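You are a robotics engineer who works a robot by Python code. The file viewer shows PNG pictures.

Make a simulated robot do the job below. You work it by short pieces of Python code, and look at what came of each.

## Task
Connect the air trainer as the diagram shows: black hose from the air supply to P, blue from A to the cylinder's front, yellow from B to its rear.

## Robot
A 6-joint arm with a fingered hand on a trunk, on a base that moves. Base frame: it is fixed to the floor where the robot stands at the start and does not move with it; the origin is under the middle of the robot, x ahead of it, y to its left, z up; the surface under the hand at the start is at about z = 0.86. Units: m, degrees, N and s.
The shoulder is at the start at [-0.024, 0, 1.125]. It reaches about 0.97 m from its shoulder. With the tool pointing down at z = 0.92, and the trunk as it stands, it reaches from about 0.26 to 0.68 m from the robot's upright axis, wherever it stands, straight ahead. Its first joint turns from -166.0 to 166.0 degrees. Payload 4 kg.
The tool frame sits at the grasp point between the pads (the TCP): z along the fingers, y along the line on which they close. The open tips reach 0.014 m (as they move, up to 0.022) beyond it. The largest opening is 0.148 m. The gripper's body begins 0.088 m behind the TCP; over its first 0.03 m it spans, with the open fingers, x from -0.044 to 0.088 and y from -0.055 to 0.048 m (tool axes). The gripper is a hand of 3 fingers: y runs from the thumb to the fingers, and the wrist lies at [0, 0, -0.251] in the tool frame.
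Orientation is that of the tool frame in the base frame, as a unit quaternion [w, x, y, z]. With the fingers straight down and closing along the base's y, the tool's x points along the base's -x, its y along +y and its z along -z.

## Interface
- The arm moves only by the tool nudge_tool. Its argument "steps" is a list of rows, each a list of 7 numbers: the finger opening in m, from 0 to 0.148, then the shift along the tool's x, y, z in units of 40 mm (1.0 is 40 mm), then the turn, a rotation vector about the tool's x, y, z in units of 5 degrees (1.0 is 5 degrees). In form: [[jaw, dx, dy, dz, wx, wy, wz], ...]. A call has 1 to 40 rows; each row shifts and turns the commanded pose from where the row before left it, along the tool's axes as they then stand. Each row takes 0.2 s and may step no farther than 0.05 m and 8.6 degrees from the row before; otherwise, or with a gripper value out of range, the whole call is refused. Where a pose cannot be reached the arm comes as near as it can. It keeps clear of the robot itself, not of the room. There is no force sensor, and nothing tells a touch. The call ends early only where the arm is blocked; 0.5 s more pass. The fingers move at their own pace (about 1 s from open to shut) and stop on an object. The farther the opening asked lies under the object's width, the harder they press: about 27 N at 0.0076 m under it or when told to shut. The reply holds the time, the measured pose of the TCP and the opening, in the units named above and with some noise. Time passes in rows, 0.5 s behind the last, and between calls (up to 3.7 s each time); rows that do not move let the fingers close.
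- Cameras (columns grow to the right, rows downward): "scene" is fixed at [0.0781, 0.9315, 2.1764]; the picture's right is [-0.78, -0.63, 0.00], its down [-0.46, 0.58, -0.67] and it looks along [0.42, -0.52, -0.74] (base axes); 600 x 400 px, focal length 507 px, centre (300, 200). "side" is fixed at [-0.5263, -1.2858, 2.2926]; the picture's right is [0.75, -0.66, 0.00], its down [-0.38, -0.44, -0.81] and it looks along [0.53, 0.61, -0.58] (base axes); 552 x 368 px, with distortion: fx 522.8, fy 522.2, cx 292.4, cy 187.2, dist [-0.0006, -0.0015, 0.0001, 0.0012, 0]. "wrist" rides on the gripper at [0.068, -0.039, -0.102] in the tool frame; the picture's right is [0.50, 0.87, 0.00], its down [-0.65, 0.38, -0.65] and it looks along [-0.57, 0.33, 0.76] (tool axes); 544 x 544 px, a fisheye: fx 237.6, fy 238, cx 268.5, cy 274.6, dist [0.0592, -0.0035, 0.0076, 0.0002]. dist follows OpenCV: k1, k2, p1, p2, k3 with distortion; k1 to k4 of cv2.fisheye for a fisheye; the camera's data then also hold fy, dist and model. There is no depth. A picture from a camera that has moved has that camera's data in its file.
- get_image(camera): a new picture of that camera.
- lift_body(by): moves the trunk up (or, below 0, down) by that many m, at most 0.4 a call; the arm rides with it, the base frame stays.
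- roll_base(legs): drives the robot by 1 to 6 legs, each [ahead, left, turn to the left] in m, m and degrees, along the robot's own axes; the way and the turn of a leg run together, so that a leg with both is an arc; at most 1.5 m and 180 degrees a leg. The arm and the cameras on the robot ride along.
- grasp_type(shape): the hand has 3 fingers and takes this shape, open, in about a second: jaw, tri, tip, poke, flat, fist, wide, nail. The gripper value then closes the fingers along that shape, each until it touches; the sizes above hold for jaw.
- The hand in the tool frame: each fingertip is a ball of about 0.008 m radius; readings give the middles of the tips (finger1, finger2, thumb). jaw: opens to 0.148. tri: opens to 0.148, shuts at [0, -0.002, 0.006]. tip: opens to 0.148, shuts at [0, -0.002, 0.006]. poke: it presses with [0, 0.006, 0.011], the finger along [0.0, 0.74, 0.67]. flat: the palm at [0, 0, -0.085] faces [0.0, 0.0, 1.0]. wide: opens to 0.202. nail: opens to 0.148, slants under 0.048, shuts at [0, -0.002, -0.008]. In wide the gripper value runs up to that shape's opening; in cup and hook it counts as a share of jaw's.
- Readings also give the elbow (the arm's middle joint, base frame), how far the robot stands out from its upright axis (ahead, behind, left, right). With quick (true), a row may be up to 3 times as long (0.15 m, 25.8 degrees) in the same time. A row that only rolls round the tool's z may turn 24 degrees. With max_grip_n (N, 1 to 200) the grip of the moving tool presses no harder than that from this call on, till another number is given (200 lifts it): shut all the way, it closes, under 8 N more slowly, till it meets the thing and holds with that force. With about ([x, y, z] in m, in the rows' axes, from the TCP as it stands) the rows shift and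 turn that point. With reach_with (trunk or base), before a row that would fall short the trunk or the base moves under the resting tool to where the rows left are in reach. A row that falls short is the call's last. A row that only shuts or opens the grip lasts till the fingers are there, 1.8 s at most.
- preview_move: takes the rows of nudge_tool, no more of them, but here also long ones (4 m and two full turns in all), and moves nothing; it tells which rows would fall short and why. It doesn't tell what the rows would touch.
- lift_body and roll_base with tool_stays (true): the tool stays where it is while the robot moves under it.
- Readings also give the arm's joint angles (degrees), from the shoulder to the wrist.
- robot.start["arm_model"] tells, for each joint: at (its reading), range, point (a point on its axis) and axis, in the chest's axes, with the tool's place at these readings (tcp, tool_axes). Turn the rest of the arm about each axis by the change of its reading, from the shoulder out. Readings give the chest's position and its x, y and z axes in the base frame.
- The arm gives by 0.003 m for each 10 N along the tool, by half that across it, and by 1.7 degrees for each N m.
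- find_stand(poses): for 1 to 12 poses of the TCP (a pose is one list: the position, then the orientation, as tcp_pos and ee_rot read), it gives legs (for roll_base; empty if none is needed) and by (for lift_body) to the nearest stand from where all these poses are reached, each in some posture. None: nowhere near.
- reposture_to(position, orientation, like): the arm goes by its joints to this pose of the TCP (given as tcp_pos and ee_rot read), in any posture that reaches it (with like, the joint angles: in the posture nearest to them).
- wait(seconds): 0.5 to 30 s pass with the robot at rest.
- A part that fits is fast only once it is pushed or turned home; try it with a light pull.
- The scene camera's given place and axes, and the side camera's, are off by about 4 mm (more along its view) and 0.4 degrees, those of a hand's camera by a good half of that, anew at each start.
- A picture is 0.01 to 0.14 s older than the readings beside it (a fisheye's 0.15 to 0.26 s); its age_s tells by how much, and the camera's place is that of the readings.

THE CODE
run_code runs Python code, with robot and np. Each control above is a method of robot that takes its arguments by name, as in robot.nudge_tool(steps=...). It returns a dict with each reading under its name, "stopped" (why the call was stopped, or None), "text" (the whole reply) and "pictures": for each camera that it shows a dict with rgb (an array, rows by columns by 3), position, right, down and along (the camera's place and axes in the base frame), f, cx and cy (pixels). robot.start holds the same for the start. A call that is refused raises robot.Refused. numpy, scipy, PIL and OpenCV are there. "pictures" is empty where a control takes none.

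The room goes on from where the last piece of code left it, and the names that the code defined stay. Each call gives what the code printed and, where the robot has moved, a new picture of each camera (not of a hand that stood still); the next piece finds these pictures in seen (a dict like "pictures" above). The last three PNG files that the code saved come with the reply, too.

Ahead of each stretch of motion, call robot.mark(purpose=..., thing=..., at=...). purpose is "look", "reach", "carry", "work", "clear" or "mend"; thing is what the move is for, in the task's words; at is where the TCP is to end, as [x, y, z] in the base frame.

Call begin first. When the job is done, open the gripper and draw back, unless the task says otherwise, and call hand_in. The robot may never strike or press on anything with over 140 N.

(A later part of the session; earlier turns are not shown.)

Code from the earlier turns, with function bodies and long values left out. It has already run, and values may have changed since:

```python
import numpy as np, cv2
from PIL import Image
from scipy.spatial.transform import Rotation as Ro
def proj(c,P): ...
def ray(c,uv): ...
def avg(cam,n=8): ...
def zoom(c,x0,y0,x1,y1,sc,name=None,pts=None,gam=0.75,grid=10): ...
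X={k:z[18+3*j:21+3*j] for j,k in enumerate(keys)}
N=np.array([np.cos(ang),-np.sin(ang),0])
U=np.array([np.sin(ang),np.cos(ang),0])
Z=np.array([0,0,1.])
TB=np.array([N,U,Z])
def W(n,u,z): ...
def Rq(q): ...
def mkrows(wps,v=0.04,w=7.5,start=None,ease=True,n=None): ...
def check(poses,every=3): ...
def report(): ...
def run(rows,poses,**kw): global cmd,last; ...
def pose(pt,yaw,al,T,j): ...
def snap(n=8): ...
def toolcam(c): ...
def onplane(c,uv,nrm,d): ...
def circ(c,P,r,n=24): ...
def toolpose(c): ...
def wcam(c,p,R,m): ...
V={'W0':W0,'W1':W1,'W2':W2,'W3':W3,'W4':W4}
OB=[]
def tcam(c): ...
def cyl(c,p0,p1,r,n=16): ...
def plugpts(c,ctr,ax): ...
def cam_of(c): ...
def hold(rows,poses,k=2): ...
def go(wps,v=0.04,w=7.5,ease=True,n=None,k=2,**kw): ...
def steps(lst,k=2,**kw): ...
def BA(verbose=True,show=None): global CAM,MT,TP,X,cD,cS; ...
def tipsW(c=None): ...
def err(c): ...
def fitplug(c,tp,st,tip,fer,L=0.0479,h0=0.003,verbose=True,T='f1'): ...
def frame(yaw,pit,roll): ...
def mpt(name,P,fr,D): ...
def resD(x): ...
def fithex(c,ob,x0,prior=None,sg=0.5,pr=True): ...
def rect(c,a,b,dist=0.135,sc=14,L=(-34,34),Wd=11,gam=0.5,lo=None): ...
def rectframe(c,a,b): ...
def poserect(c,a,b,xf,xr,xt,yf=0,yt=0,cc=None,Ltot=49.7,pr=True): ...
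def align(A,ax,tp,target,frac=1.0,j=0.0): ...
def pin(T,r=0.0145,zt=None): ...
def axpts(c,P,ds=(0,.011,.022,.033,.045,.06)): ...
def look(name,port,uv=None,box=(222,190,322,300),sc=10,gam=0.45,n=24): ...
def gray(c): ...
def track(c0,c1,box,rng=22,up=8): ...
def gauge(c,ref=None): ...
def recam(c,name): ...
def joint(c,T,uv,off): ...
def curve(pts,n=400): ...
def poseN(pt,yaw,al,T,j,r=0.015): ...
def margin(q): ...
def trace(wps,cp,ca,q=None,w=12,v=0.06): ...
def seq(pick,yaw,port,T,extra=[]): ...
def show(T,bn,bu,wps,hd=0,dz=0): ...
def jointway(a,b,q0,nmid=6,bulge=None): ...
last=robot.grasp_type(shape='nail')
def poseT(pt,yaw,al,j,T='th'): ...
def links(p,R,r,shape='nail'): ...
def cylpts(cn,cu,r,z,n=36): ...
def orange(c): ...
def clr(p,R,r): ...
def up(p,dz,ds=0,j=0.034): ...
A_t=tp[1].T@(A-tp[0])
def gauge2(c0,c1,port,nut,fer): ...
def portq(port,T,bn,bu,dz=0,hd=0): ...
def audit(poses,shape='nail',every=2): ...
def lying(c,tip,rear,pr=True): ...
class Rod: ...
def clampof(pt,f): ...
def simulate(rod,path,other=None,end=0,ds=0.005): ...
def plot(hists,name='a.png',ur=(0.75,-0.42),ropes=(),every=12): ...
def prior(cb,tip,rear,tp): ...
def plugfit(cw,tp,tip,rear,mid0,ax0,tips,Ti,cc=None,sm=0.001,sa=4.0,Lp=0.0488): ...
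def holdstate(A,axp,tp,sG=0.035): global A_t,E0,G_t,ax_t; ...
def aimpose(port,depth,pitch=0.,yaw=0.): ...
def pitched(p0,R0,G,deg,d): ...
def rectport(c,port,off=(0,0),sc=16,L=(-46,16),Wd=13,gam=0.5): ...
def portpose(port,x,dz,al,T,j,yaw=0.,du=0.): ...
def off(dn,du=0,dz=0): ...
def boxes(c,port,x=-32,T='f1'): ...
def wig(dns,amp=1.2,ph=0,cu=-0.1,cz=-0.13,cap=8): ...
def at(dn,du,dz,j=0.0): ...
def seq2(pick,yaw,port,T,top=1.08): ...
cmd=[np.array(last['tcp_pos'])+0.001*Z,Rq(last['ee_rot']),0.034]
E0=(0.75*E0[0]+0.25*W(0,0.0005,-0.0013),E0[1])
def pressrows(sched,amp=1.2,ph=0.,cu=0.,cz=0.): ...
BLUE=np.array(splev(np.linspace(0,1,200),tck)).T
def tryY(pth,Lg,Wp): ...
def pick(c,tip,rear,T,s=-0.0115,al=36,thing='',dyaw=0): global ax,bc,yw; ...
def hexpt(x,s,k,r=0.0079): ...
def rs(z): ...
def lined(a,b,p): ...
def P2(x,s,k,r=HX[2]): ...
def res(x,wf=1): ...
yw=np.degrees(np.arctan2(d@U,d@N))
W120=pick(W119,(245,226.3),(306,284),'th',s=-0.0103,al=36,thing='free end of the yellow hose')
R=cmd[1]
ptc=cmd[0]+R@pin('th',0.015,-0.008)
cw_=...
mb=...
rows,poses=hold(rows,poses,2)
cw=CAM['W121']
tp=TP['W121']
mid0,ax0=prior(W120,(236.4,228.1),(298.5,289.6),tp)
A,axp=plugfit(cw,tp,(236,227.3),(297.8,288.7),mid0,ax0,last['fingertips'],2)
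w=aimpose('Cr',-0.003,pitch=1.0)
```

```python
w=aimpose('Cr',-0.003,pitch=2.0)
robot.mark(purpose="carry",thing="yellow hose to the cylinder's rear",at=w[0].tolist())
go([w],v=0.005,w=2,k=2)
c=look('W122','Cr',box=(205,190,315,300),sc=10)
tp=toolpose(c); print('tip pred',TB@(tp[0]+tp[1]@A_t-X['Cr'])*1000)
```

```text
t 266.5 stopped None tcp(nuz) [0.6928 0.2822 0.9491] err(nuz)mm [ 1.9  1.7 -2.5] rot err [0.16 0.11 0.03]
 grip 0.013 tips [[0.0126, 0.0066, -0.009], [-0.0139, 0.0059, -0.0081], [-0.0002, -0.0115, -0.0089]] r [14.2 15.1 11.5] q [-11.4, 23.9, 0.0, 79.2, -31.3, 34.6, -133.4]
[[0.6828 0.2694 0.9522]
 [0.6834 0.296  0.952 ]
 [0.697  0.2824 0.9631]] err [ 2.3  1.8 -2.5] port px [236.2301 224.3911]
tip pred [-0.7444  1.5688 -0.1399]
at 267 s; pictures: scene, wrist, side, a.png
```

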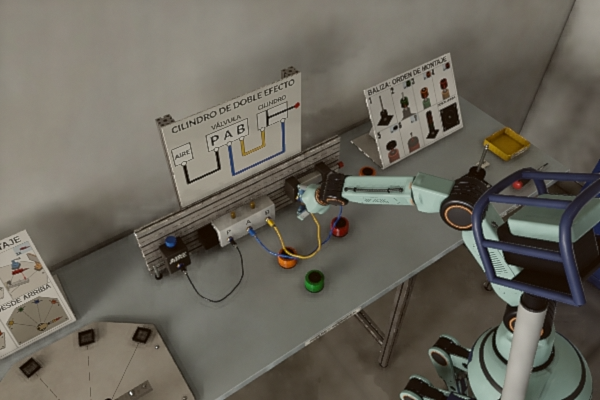

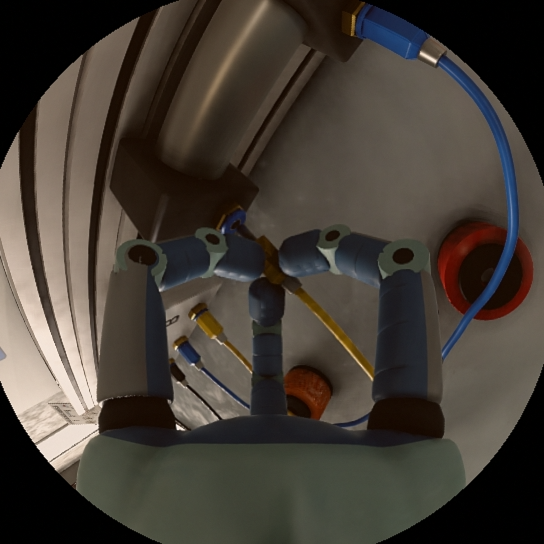

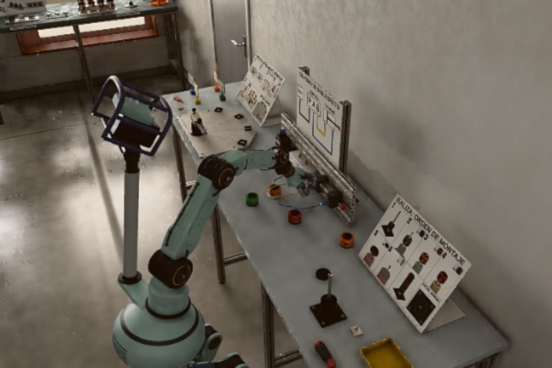

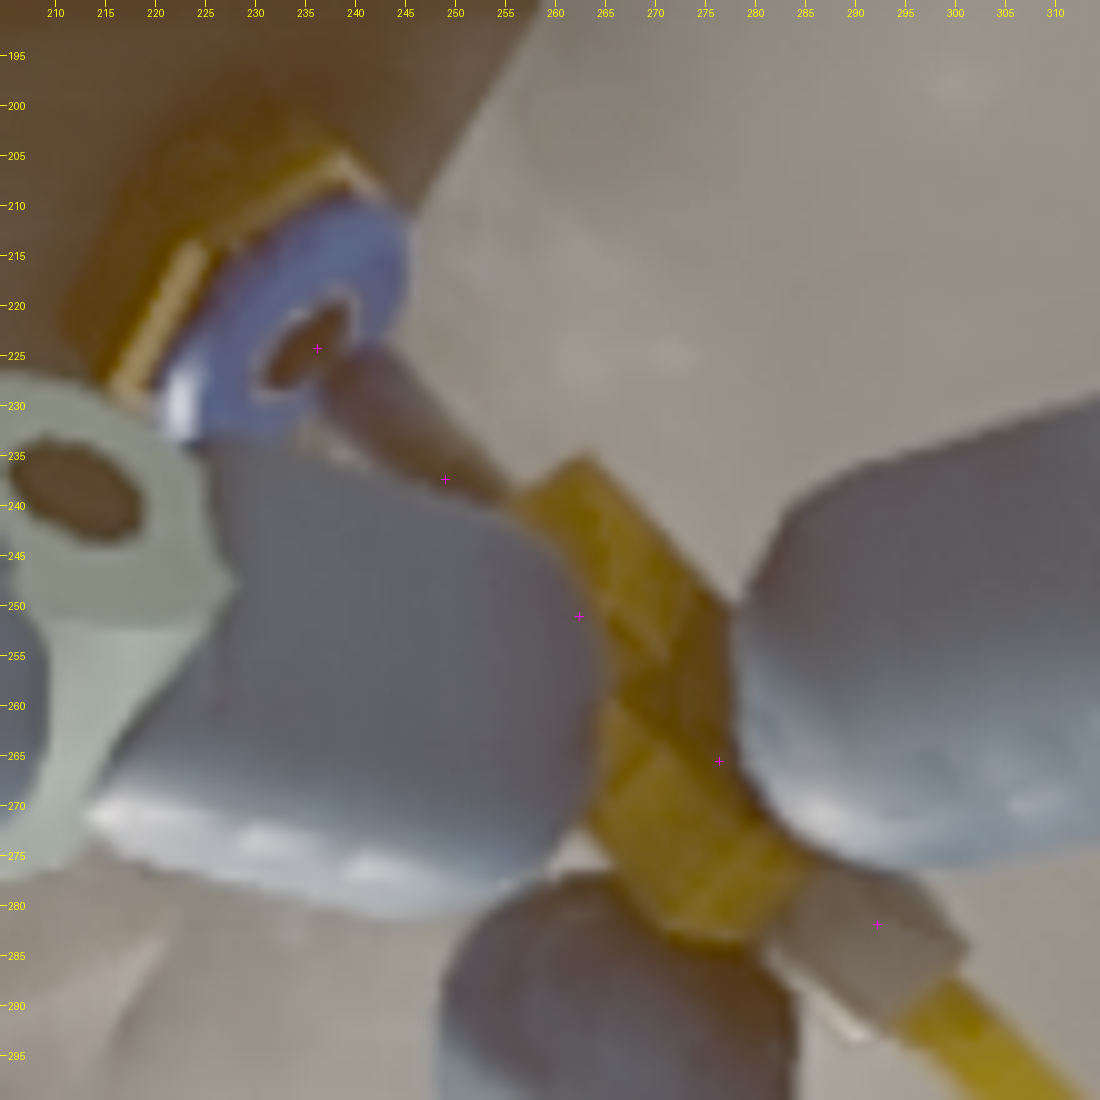

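```python
V['W122']=W122; OB.append(('W122','Cr',(235.2,224.1),0.4)); BA(show=['Cr'])
cw=CAM['W122']; tp=TP['W122']
mid0,ax0=prior(W120,(236.4,228.1),(298.5,289.6),tp)
A,axp=plugfit(cw,tp,(237.9,225.2),(297,289.3),mid0,ax0,last['fingertips'],2)
print('tip-port',TB@(A-X['Cr'])*1000)
r=ray(cw,(237.9,225.2)); print('ray',TB@r)
zoom(W122,218,205,262,249,22,'a.png',gam=0.45,grid=2,pts=proj(cw,[X['Cr'],A]))
```

```text
mount [-0.8358 -0.3179  0.9075  2.9313 -0.5853 -3.461 ] sd [0.3846 0.2991 0.6236 1.3777 1.7184 1.369 ] rms 0.4398118808082169
W114 [-0.1 -0.5  0.4 -0.  -0.1 -0.1]
W121 [ 0.1 -0.2 -0.   0.   0.  -0.1]
W122 [-0.3  0.  -0.2  0.   0.  -0. ]
Cr [0.7221 0.2802 0.9499] [0.6 0.4 0.6]
bench L 48.7
tip [0.721  0.2803 0.9485] rear [0.6723 0.2821 0.9481] L 48.7 yaw -2.1 pitch 0.6 [-0.1  0.9 -0.3 -0.1 -1.1] fingers s,d [(-38.1, 13.0), (-38.5, 14.6), (-24.3, 14.6)]
tip-port [-1.0267  0.1616 -1.4029]
ray [ 0.4146  0.4899 -0.7668]
at 267 s; pictures: a.png
```

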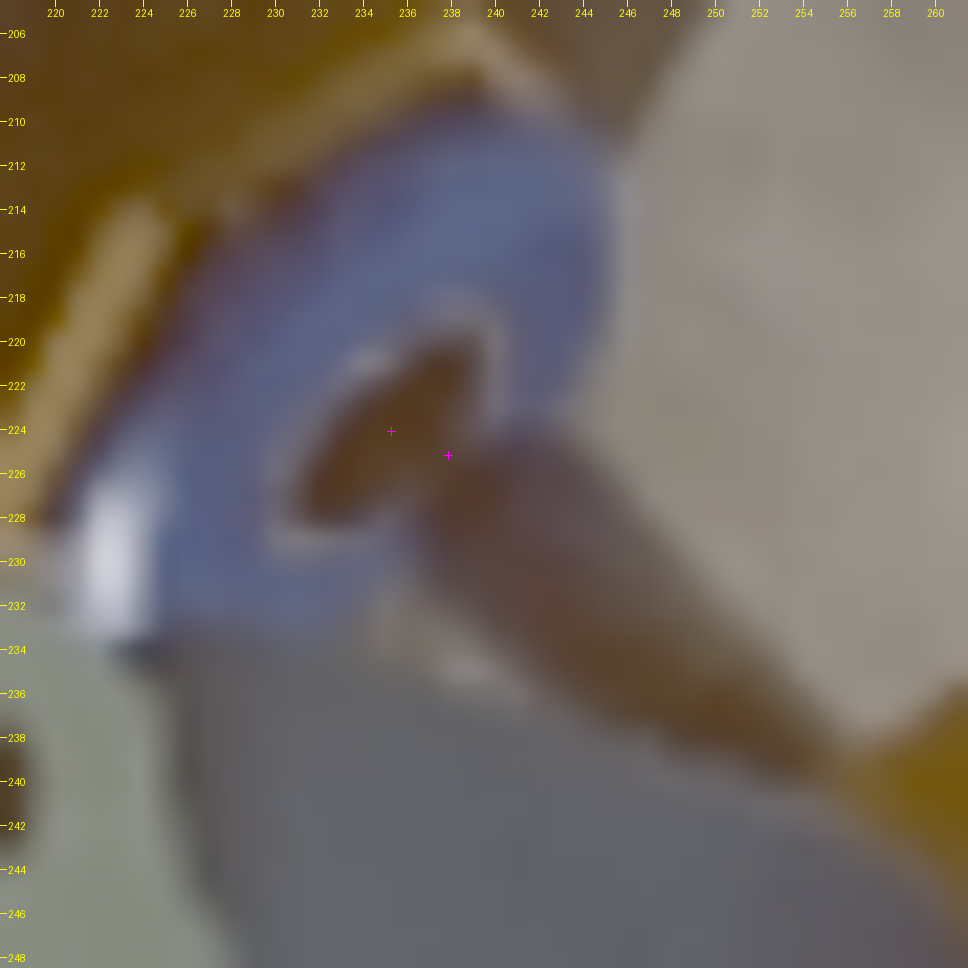

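```python
holdstate(A,axp,tp,0.037)
p0,R0,_=cmd; Gt=p0+R0@A_t
def yawed(deg,d):
    Q=Ro.from_rotvec(Z*np.radians(deg)).as_matrix(); return (Gt+Q@(p0-Gt)+0.001*(d[0]*N+d[1]*U+d[2]*Z),Q@R0,0.0)
lst=[yawed(0.7,(0,0,1.1)),yawed(1.5,(1.0,0,1.1)),yawed(2,(2.6,0,1.1)),yawed(2,(4.4,0,1.1)),yawed(2,(6.3,0,1.1))]
robot.mark(purpose="work",thing="yellow hose into the cylinder's rear port",at=lst[-1][0].tolist())
steps(lst,k=2)
c=look('W123','Cr',box=(205,190,315,300),sc=10); rectport(c,'Cr',L=(-52,10)).save('b.png')
```

```text
t 268.3 stopped None tcp(nuz) [0.6991 0.2818 0.9503] err(nuz)mm [ 1.9  2.4 -2.4] rot err [ 0.15  0.11 -0.16]
 grip 0.0136 tips [[0.0133, 0.0071, -0.0084], [-0.0139, 0.0059, -0.0081], [-0.0002, -0.0121, -0.0104]] r [15.1 15.1 12.1] q [-10.6, 24.3, 0.0, 78.3, -28.8, 33.8, -137.7]
[[0.6883 0.2676 0.9527]
 [0.688  0.2948 0.9532]
 [0.7016 0.2817 0.9659]] err [ 1.1  2.  -2.4] port px [243.2413 230.0273]
at 268 s; pictures: scene, wrist, side, a.png, b.png
```

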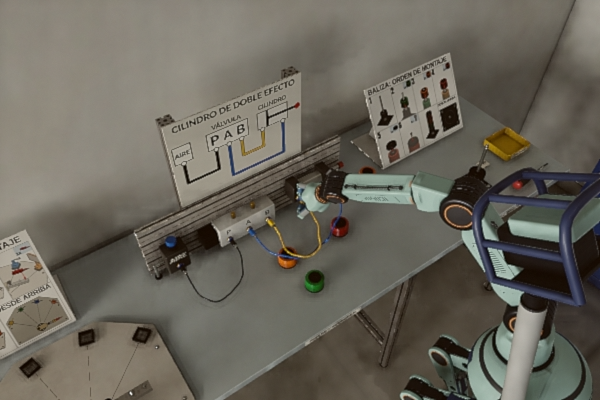

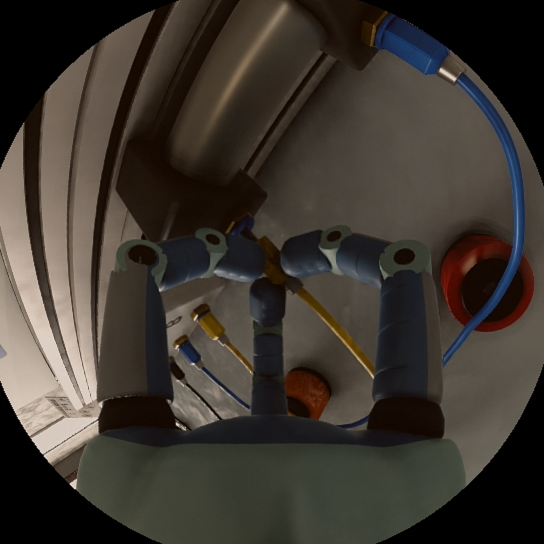

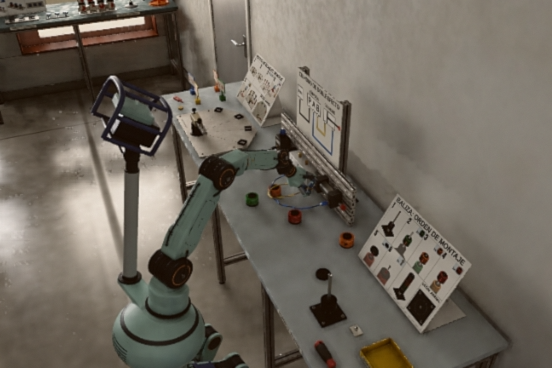

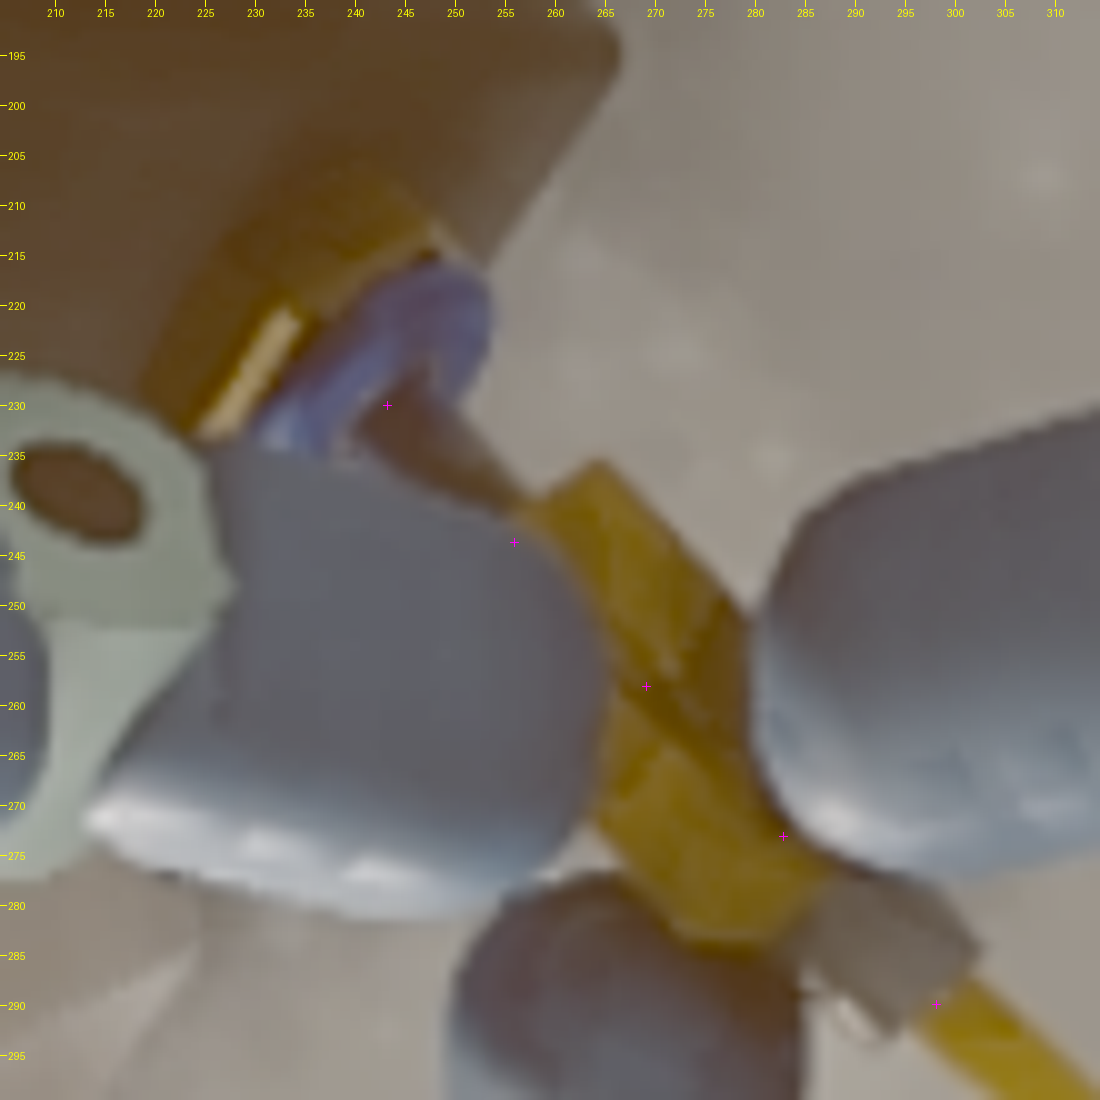

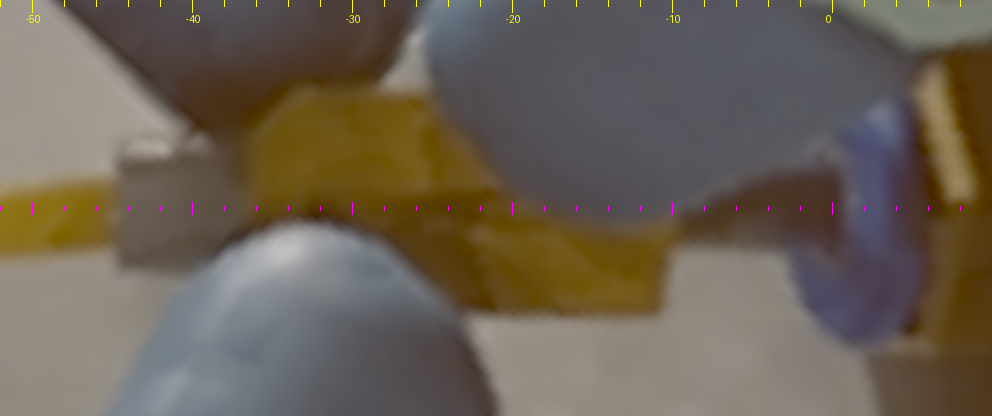

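```python
p0,R0,_=cmd; G=p0+R0@G_t
robot.mark(purpose="work",thing="press yellow hose home in the cylinder's rear port",at=(p0+0.018*N).tolist())
steps(pressrows([(2.3,0,1),(5,0.5,2),(7.5,1,3),(9.6,1,3.5),(11.6,1,4),(13.3,1,4),(14.8,1,4),(16.1,1,4),(17.3,1,4),(18.1,1,4),(18.1,0,4)],cu=-0.5,cz=-0.3),k=2,max_grip_n=17)
c=look('W124','Cr',box=(205,190,315,300),sc=10); rectport(c,'Cr',L=(-52,10)).save('b.png')
```

```text
t 271.2 stopped None tcp(nuz) [0.7113 0.281  0.9513] err(nuz)mm [-3.9  2.  -1.7] rot err [-0.12 -0.04 -0.08]
 grip 0.0114 tips [[0.0134, 0.0073, -0.0078], [-0.0131, 0.0077, -0.0075], [-0.0002, -0.0069, -0.0121]] r [15.3 15.2  6.9] q [-10.5, 25.0, 0.0, 78.9, -35.8, 30.1, -131.6]
[[0.7013 0.2674 0.9524]
 [0.6999 0.2938 0.9518]
 [0.7085 0.2814 0.965 ]] err [-3.9  2.3 -1.7] port px [260.0473 246.0138]
at 271 s; pictures: scene, wrist, side, a.png, b.png
```

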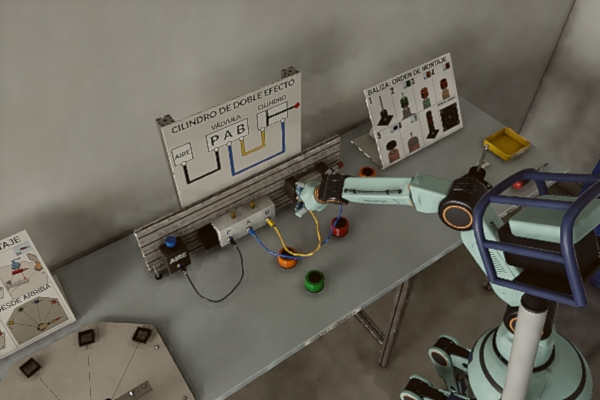

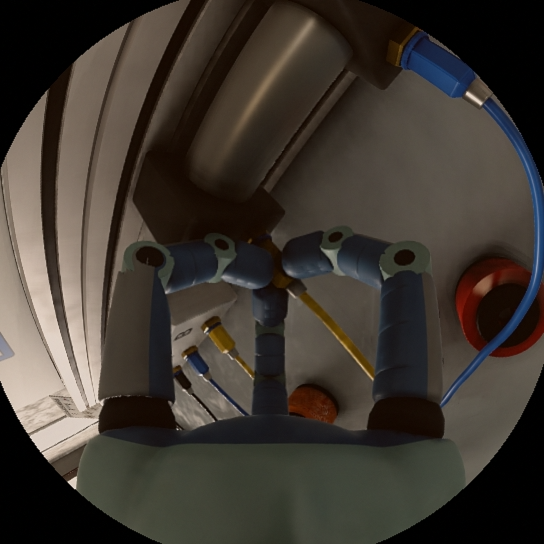

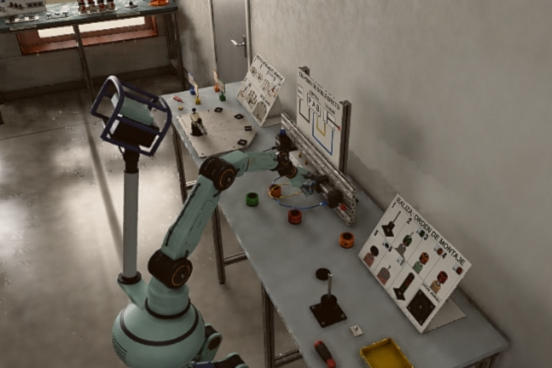

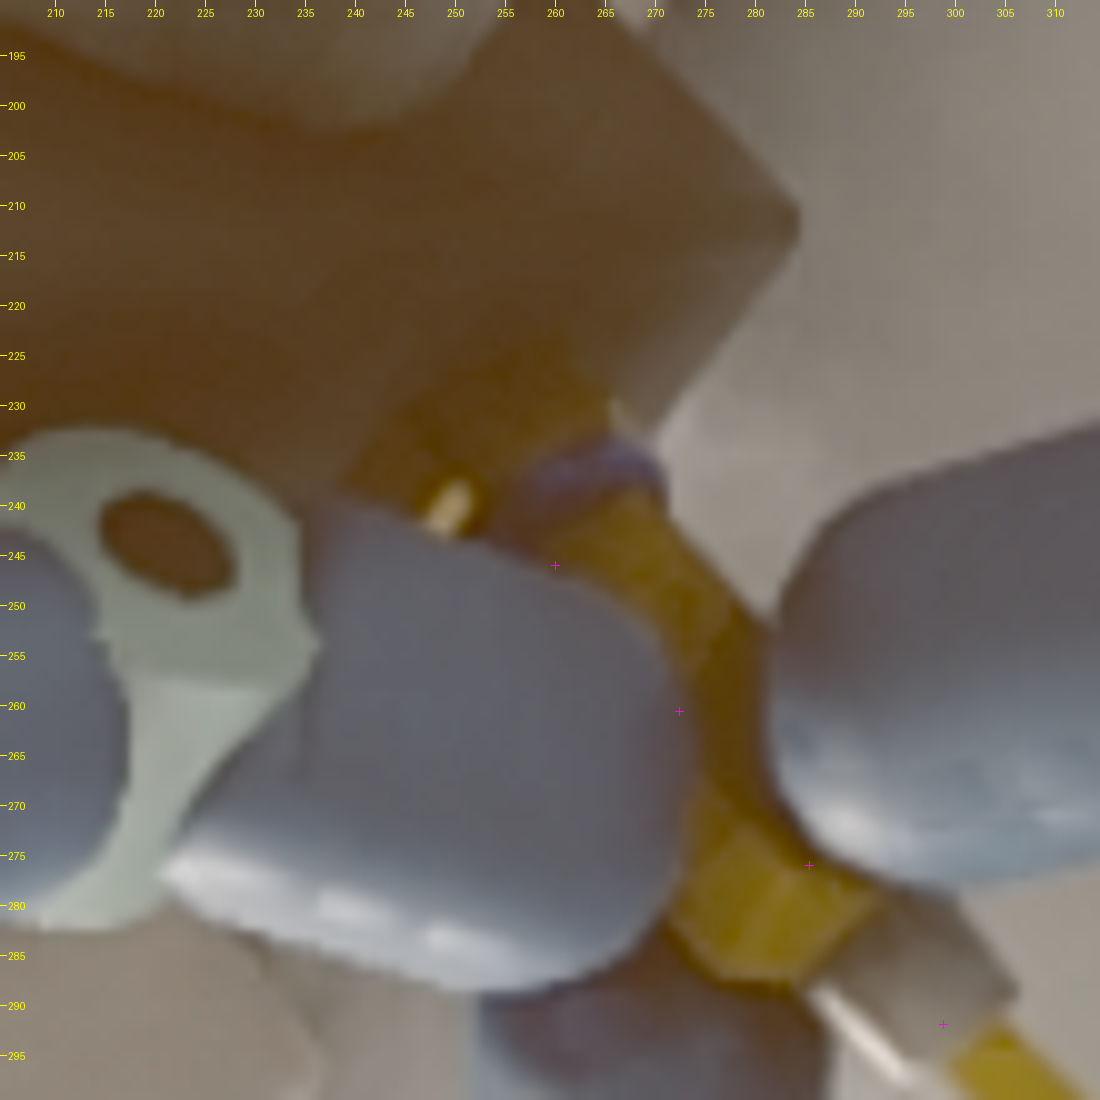

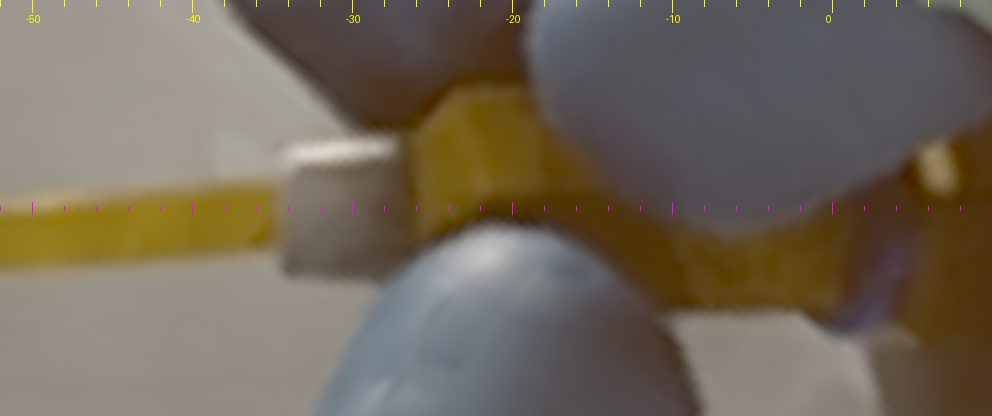

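```python
import re
names=[k for k in globals() if re.fullmatch(r'W\d+',k) and isinstance(globals()[k],dict) and 'st' in globals()[k]]
for k in sorted(names,key=lambda s:int(s[1:])):
    p=TB@np.array(globals()[k]['st']['tcp_pos'])
    if abs(p[1]-0.16)<0.02 and p[0]>0.66: print(k,p,globals()[k]['st']['grip_width'])
cf=[k for k in sorted(names,key=lambda s:int(s[1:])) if abs((TB@np.array(globals()[k]['st']['tcp_pos']))[1]-0.16)<0.02 and (TB@np.array(globals()[k]['st']['tcp_pos']))[0]>0.70]
W124b=snap(48)
ims=[rectport(W123,'Cr',L=(-48,14),gam=0.35),rectport(W124b,'Cr',L=(-48,14),gam=0.35)]+[rectport(globals()[k],'Cf',L=(-48,14),gam=0.35) for k in cf[-2:]]
im=Image.new('RGB',(ims[0].width,sum(i.height for i in ims)))
for i,a in enumerate(ims): im.paste(a,(0,i*a.height))
im.save('a.png'); print(cf)
```

```text
W105 [0.679  0.1614 0.9501] 0.0116
W106 [0.6909 0.1615 0.9504] 0.0116
W107 [0.6981 0.162  0.9506] 0.0115
W108 [0.7106 0.1617 0.9519] 0.01
W109 [0.7077 0.1613 0.9527] 0.0106
W110 [0.6993 0.162  0.9532] 0.0195
['W108', 'W109']
at 271 s; pictures: a.png
```

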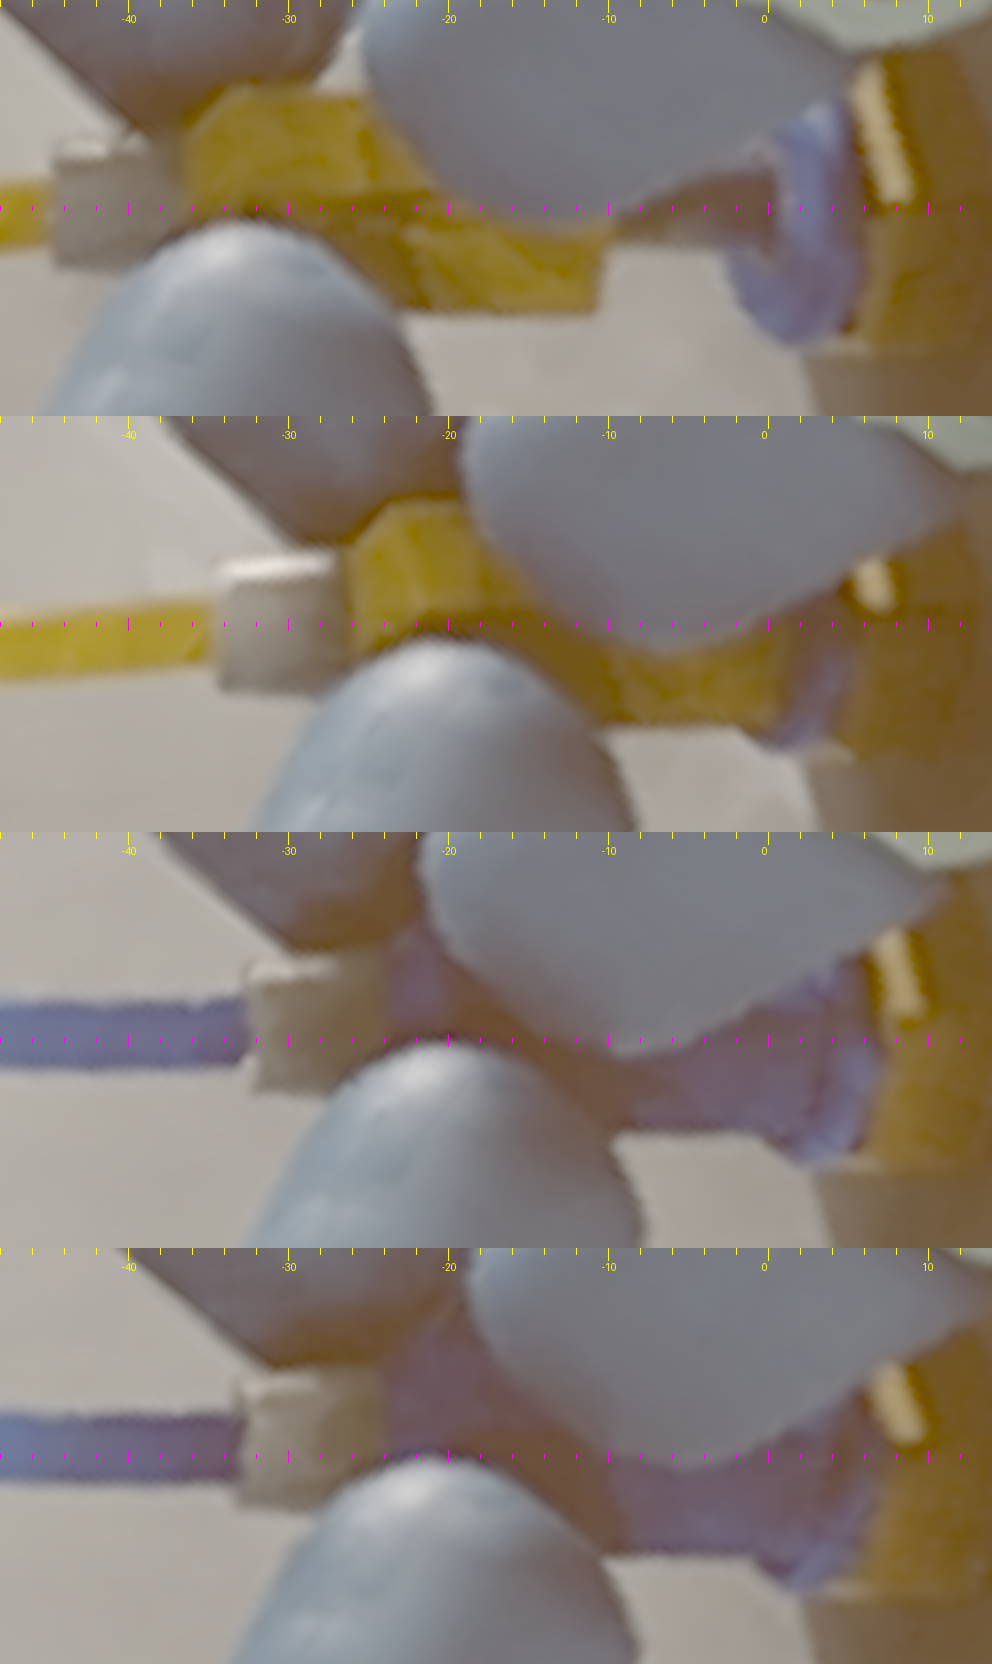

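```python
robot.mark(purpose="work",thing="press yellow hose home in the cylinder's rear port",at=(p0+0.020*N).tolist())
steps(pressrows([(18.8,1,4),(19.4,1,4),(19.9,1,4),(20.1,1,4),(20.1,0,4)],cu=-0.4,cz=-0.3),k=2,max_grip_n=17)
W125=c=snap(40); print(tipsW(c),TB@err(c)*1000)
ims=[rectport(W124b,'Cr',L=(-48,14),gam=0.35),rectport(W125,'Cr',L=(-48,14),gam=0.35)]
im=Image.new('RGB',(ims[0].width,sum(i.height for i in ims)))
for i,a in enumerate(ims): im.paste(a,(0,i*a.height))
im.save('a.png')
```

```text
t 272.7 stopped None tcp(nuz) [0.7128 0.2811 0.9525] err(nuz)mm [-4.4  2.  -0.5] rot err [-0.12 -0.04 -0.08]
 grip 0.0113 tips [[0.0125, 0.0075, -0.0089], [-0.0139, 0.0071, -0.0078], [0.0001, -0.0048, -0.0155]] r [14.6 15.6  4.8] q [-10.5, 25.3, 0.0, 78.5, -35.5, 30.3, -132.0]
[[0.7022 0.2676 0.953 ]
 [0.7019 0.294  0.9523]
 [0.7065 0.2803 0.966 ]] [-4.1092  1.5393 -1.8559]
at 273 s; pictures: scene, wrist, side, a.png
```

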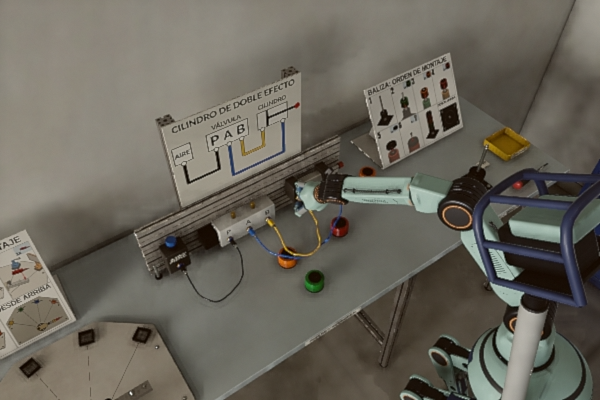

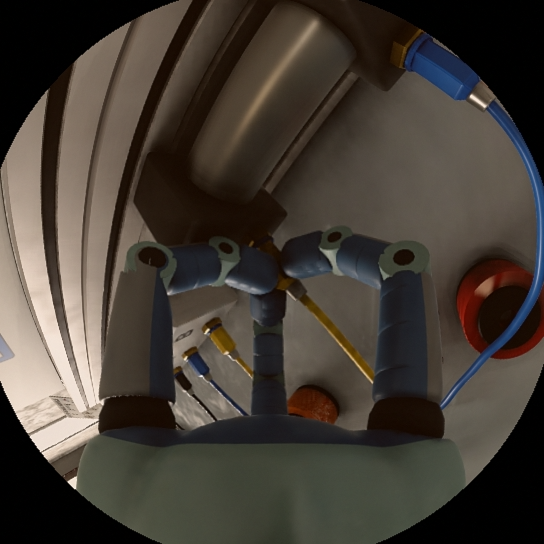

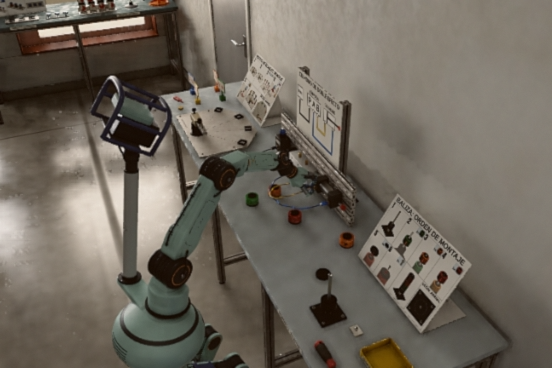

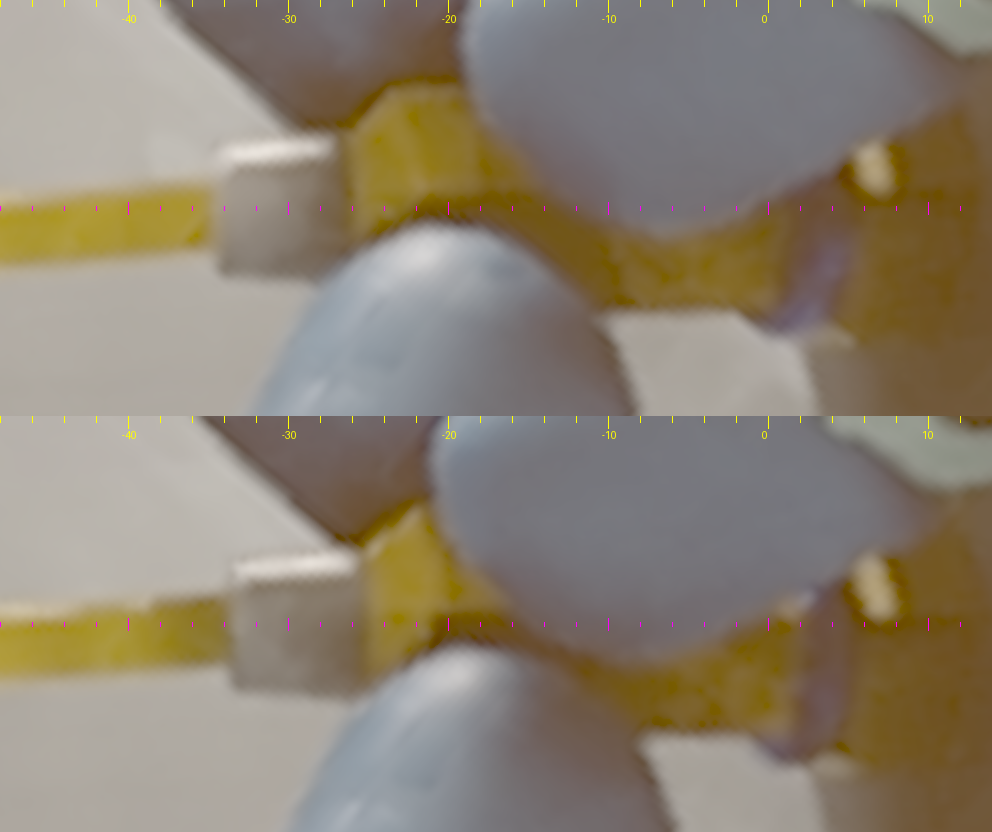

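```python
p0,R0,_=cmd
robot.mark(purpose="work",thing="light pull on yellow hose at the cylinder's rear port",at=at(-10,0.3,0)[0].tolist())
steps([at(-2.5,0.1,0),at(-5.5,0.2,0),at(-8,0.3,0),at(-10,0.3,0)],k=2,max_grip_n=14)
W126=c=snap(40); print(tipsW(c),TB@err(c)*1000)
ims=[rectport(W125,'Cr',L=(-48,14),gam=0.35),rectport(W126,'Cr',L=(-48,14),gam=0.35)]
im=Image.new('RGB',(ims[0].width,sum(i.height for i in ims)))
for i,a in enumerate(ims): im.paste(a,(0,i*a.height))
im.save('a.png')
```

```text
t 274.2 stopped None tcp(nuz) [0.7109 0.2801 0.9506] err(nuz)mm [ 3.7  0.7 -2.4] rot err [ 0.08 -0.01 -0.17]
 grip 0.0122 tips [[0.0138, 0.0045, -0.0086], [-0.014, 0.0047, -0.0083], [0.0002, -0.0078, -0.0137]] r [14.5 14.8  7.8] q [-10.7, 24.7, 0.0, 79.5, -36.1, 30.0, -131.1]
[[0.7024 0.2666 0.9537]
 [0.7011 0.2944 0.9533]
 [0.7076 0.2805 0.9656]] [ 3.5777  1.4902 -2.8486]
at 274 s; pictures: scene, wrist, side, a.png
```

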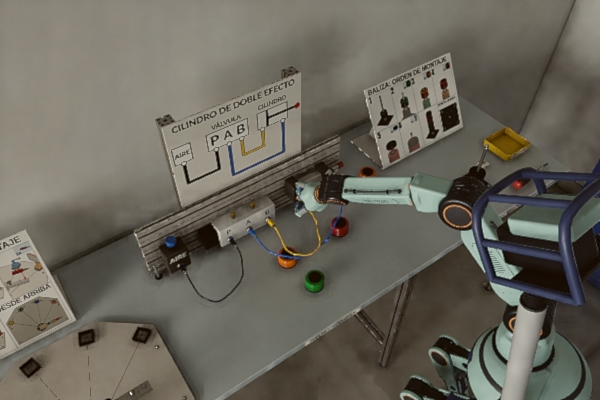

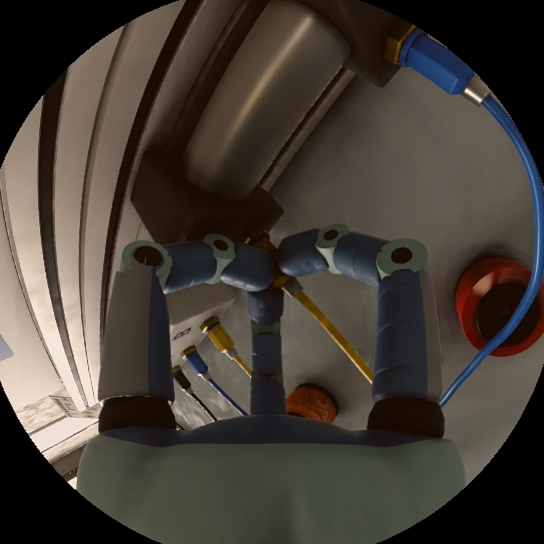

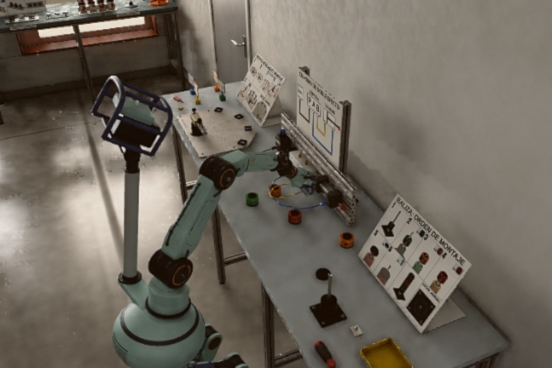

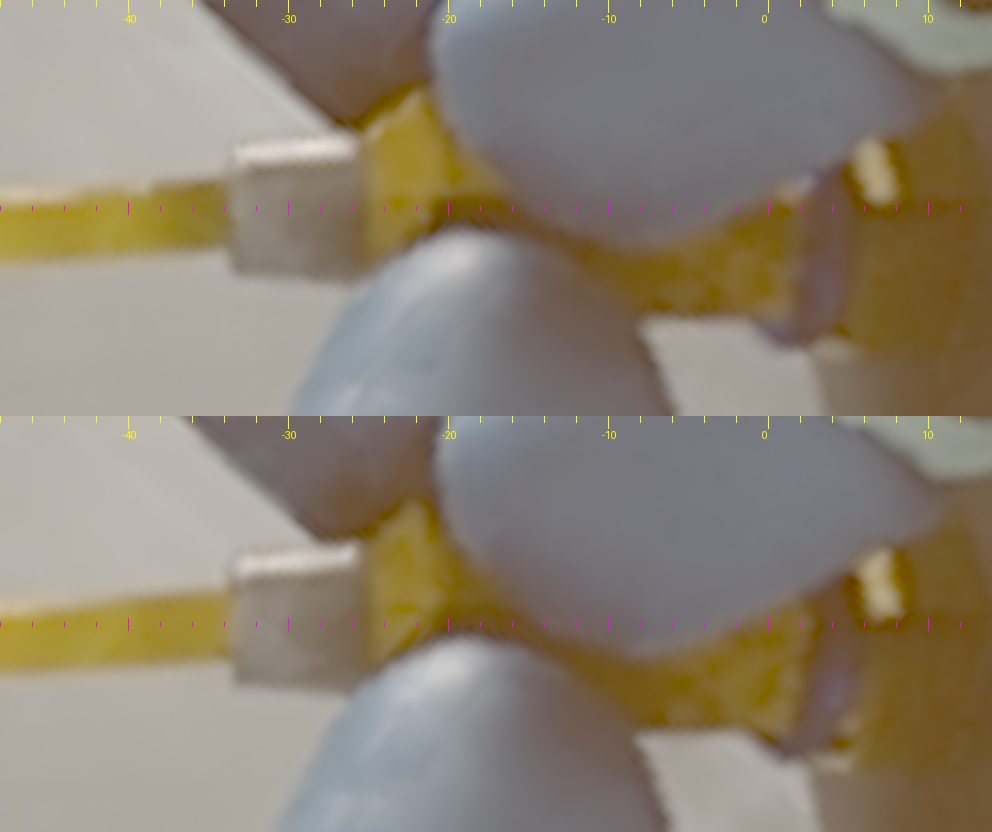

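```python
p1,R1,_=cmd
lst=[(p1-0.001*N,R1,0.014),(p1-0.006*N+0.002*Z,R1,0.024),(p1-0.013*N+0.008*Z,R1,0.034),(p1-0.020*N+0.018*Z,R1,0.044),(p1-0.025*N+0.026*Z,R1,0.05)]
for p,R,j in lst[1:]:
    L=links(p,R,j/2+0.008); a_=np.concatenate(list(L.values())); print('maxn',a_[:,0].max().round(3),'blue',np.linalg.norm(a_[:,None]-BLUE[None],axis=2).min().round(3))
robot.mark(purpose="clear",thing="yellow hose at the cylinder's rear port",at=lst[-1][0].tolist())
steps(lst,k=2,max_grip_n=6)
W127=c=snap(40); print(tipsW(c))
ims=[rectport(c,k,L=(-48,14),gam=0.4) for k in('Cr','Cf','B')]
im=Image.new('RGB',(ims[0].width,sum(i.height for i in ims)))
for i,a in enumerate(ims): im.paste(a,(0,i*a.height))
im.save('a.png')
```

```text
maxn 0.724 blue 0.055
maxn 0.721 blue 0.053
maxn 0.717 blue 0.056
maxn 0.715 blue 0.061
t 275.8 stopped None tcp(nuz) [0.6834 0.2804 0.9745] err(nuz)mm [ 1.2  1.  -4.5] rot err [-0.01  0.05 -0.2 ]
 grip 0.0494 tips [[0.029, 0.0164, -0.0071], [-0.0291, 0.0156, -0.0063], [-0.0002, -0.0325, -0.0076]] r [33.3 33.  32.5] q [-12.1, 19.7, 0.0, 83.8, -36.8, 31.4, -129.9]
[[0.6677 0.251  0.9692]
 [0.666  0.3091 0.9689]
 [0.7027 0.2821 1.0017]]
at 276 s; pictures: scene, wrist, side, a.png
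```

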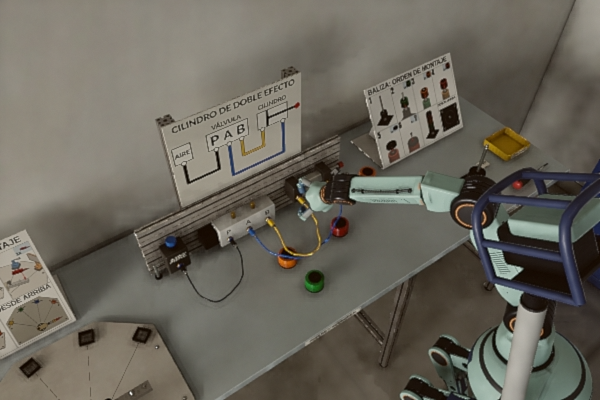

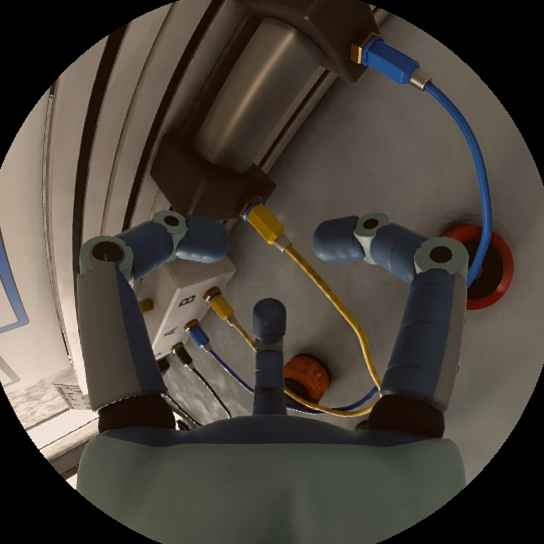

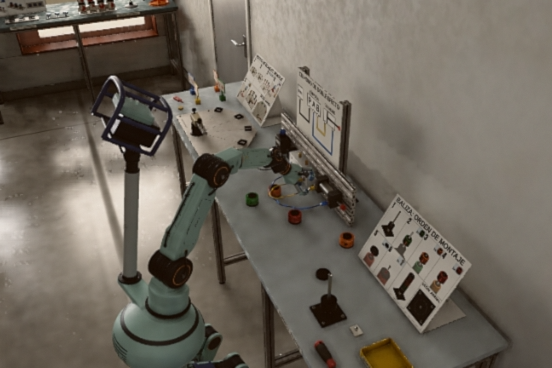

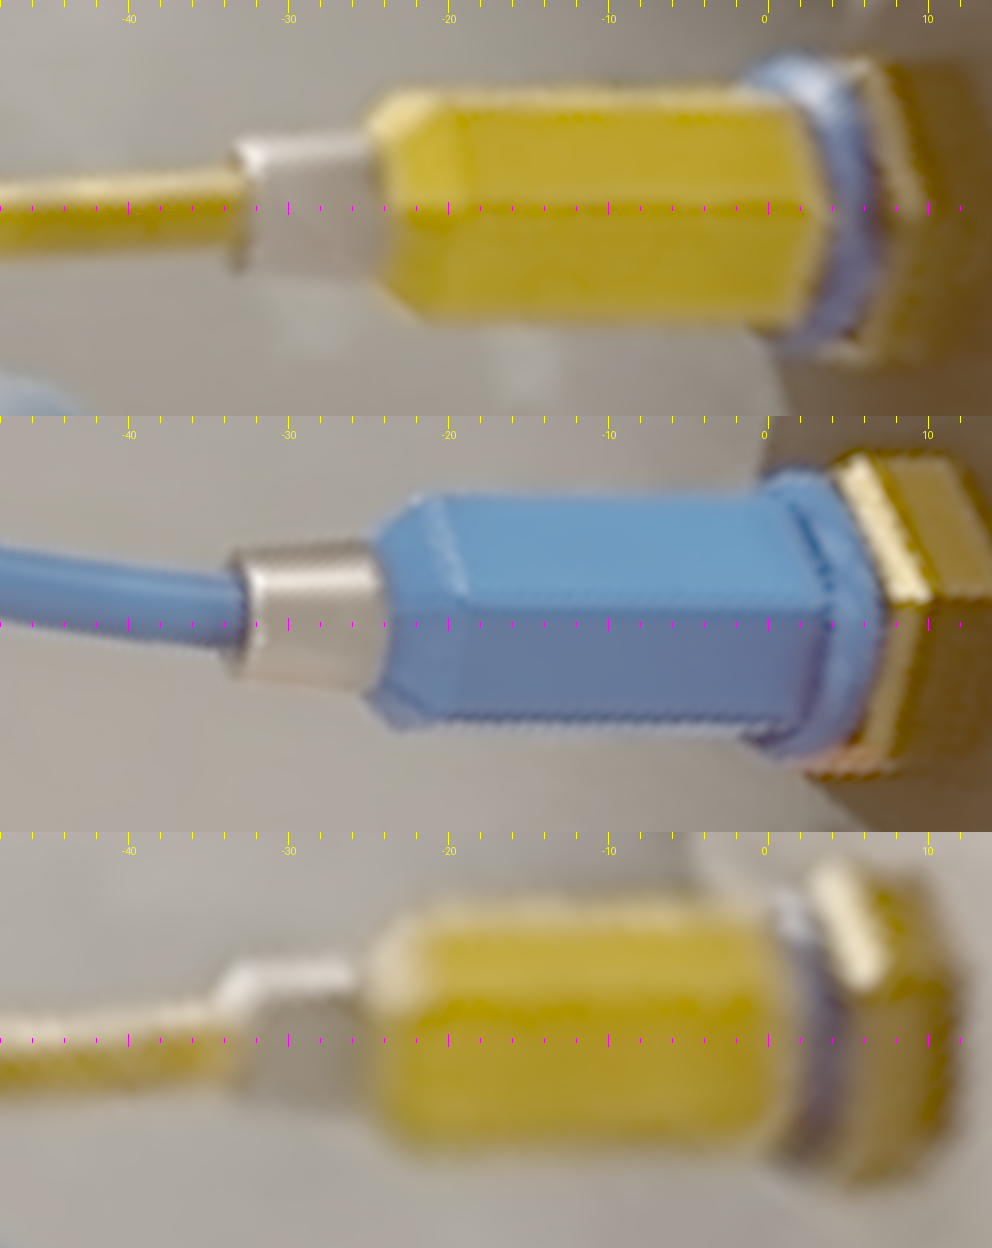

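```python
p1,R1,_=cmd
wps=[(p1-0.04*N+0.05*Z,R1,0.08),(p1-0.14*N+0.125*Z-0.03*U,R1,0.148)]
rows,poses=mkrows(wps,v=0.028,w=8); audit(poses)
pv=robot.preview_move(steps=rows); print(pv['text'])
assert 'every row is in reach' in pv['text']
robot.mark(purpose="clear",thing="air trainer",at=wps[-1][0].tolist())
rows,poses=hold(rows,poses,2); run(rows,poses)
W128=c=snap(40)
ims=[rectport(c,k,L=(-48,14),gam=0.4,sc=10) for k in('S','P','A','B','Cr','Cf')]
im=Image.new('RGB',(ims[0].width*2,ims[0].height*3))
for i,a in enumerate(ims): im.paste(a,((i%2)*a.width,(i//2)*a.height))
im.save('a.png')
Sn=recam(avg('scene',24),'S0'); zoom(Sn,130,60,410,320,4,'b.png',gam=0.7,grid=20)
```

```text
0 [0.677 0.28  0.987] lean 41 minz 0.969 maxn 0.720 cam [0.64 0.21 1.09] [ -12   18    0   85  -37   32 -130] 0.0
2 [0.647 0.28  1.024] lean 41 minz 1.003 maxn 0.698 cam [0.61 0.21 1.13] [ -14   12    0   88  -36   36 -131] 0.0
4 [0.611 0.27  1.059] lean 41 minz 1.032 maxn 0.672 cam [0.58 0.2  1.16] [ -16    6    0   92  -35   38 -131] 0.0
6 [0.569 0.258 1.089] lean 41 minz 1.058 maxn 0.641 cam [0.54 0.19 1.19] [ -18   -2    0   97  -35   41 -131] 0.0
8 [0.542 0.249 1.104] lean 41 minz 1.071 maxn 0.620 cam [0.51 0.18 1.21] [ -19   -6    0  100  -36   43 -130] 0.0
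max joint step 3.6
every row is in reach
fingertips at the last pose, as now bent (base frame): [[0.571, 0.063, 1.097], [0.584, 0.119, 1.097], [0.613, 0.083, 1.129]]
t 278.3 stopped None tcp(nuz) [0.5443 0.2511 1.1023] err(nuz)mm [ 2.1  1.7 -1.7] rot err [-0.01  0.05 -0.2 ]
 grip 0.1476 tips [[0.0713, 0.0417, 0.0066], [-0.0709, 0.0408, 0.0062], [-0.0002, -0.0816, 0.0063]] r [82.6 81.8 81.6] q [-19.2, -5.3, 0.0, 99.3, -35.8, 43.3, -129.9]
at 278 s; pictures: scene, wrist, side, a.png, b.png
```

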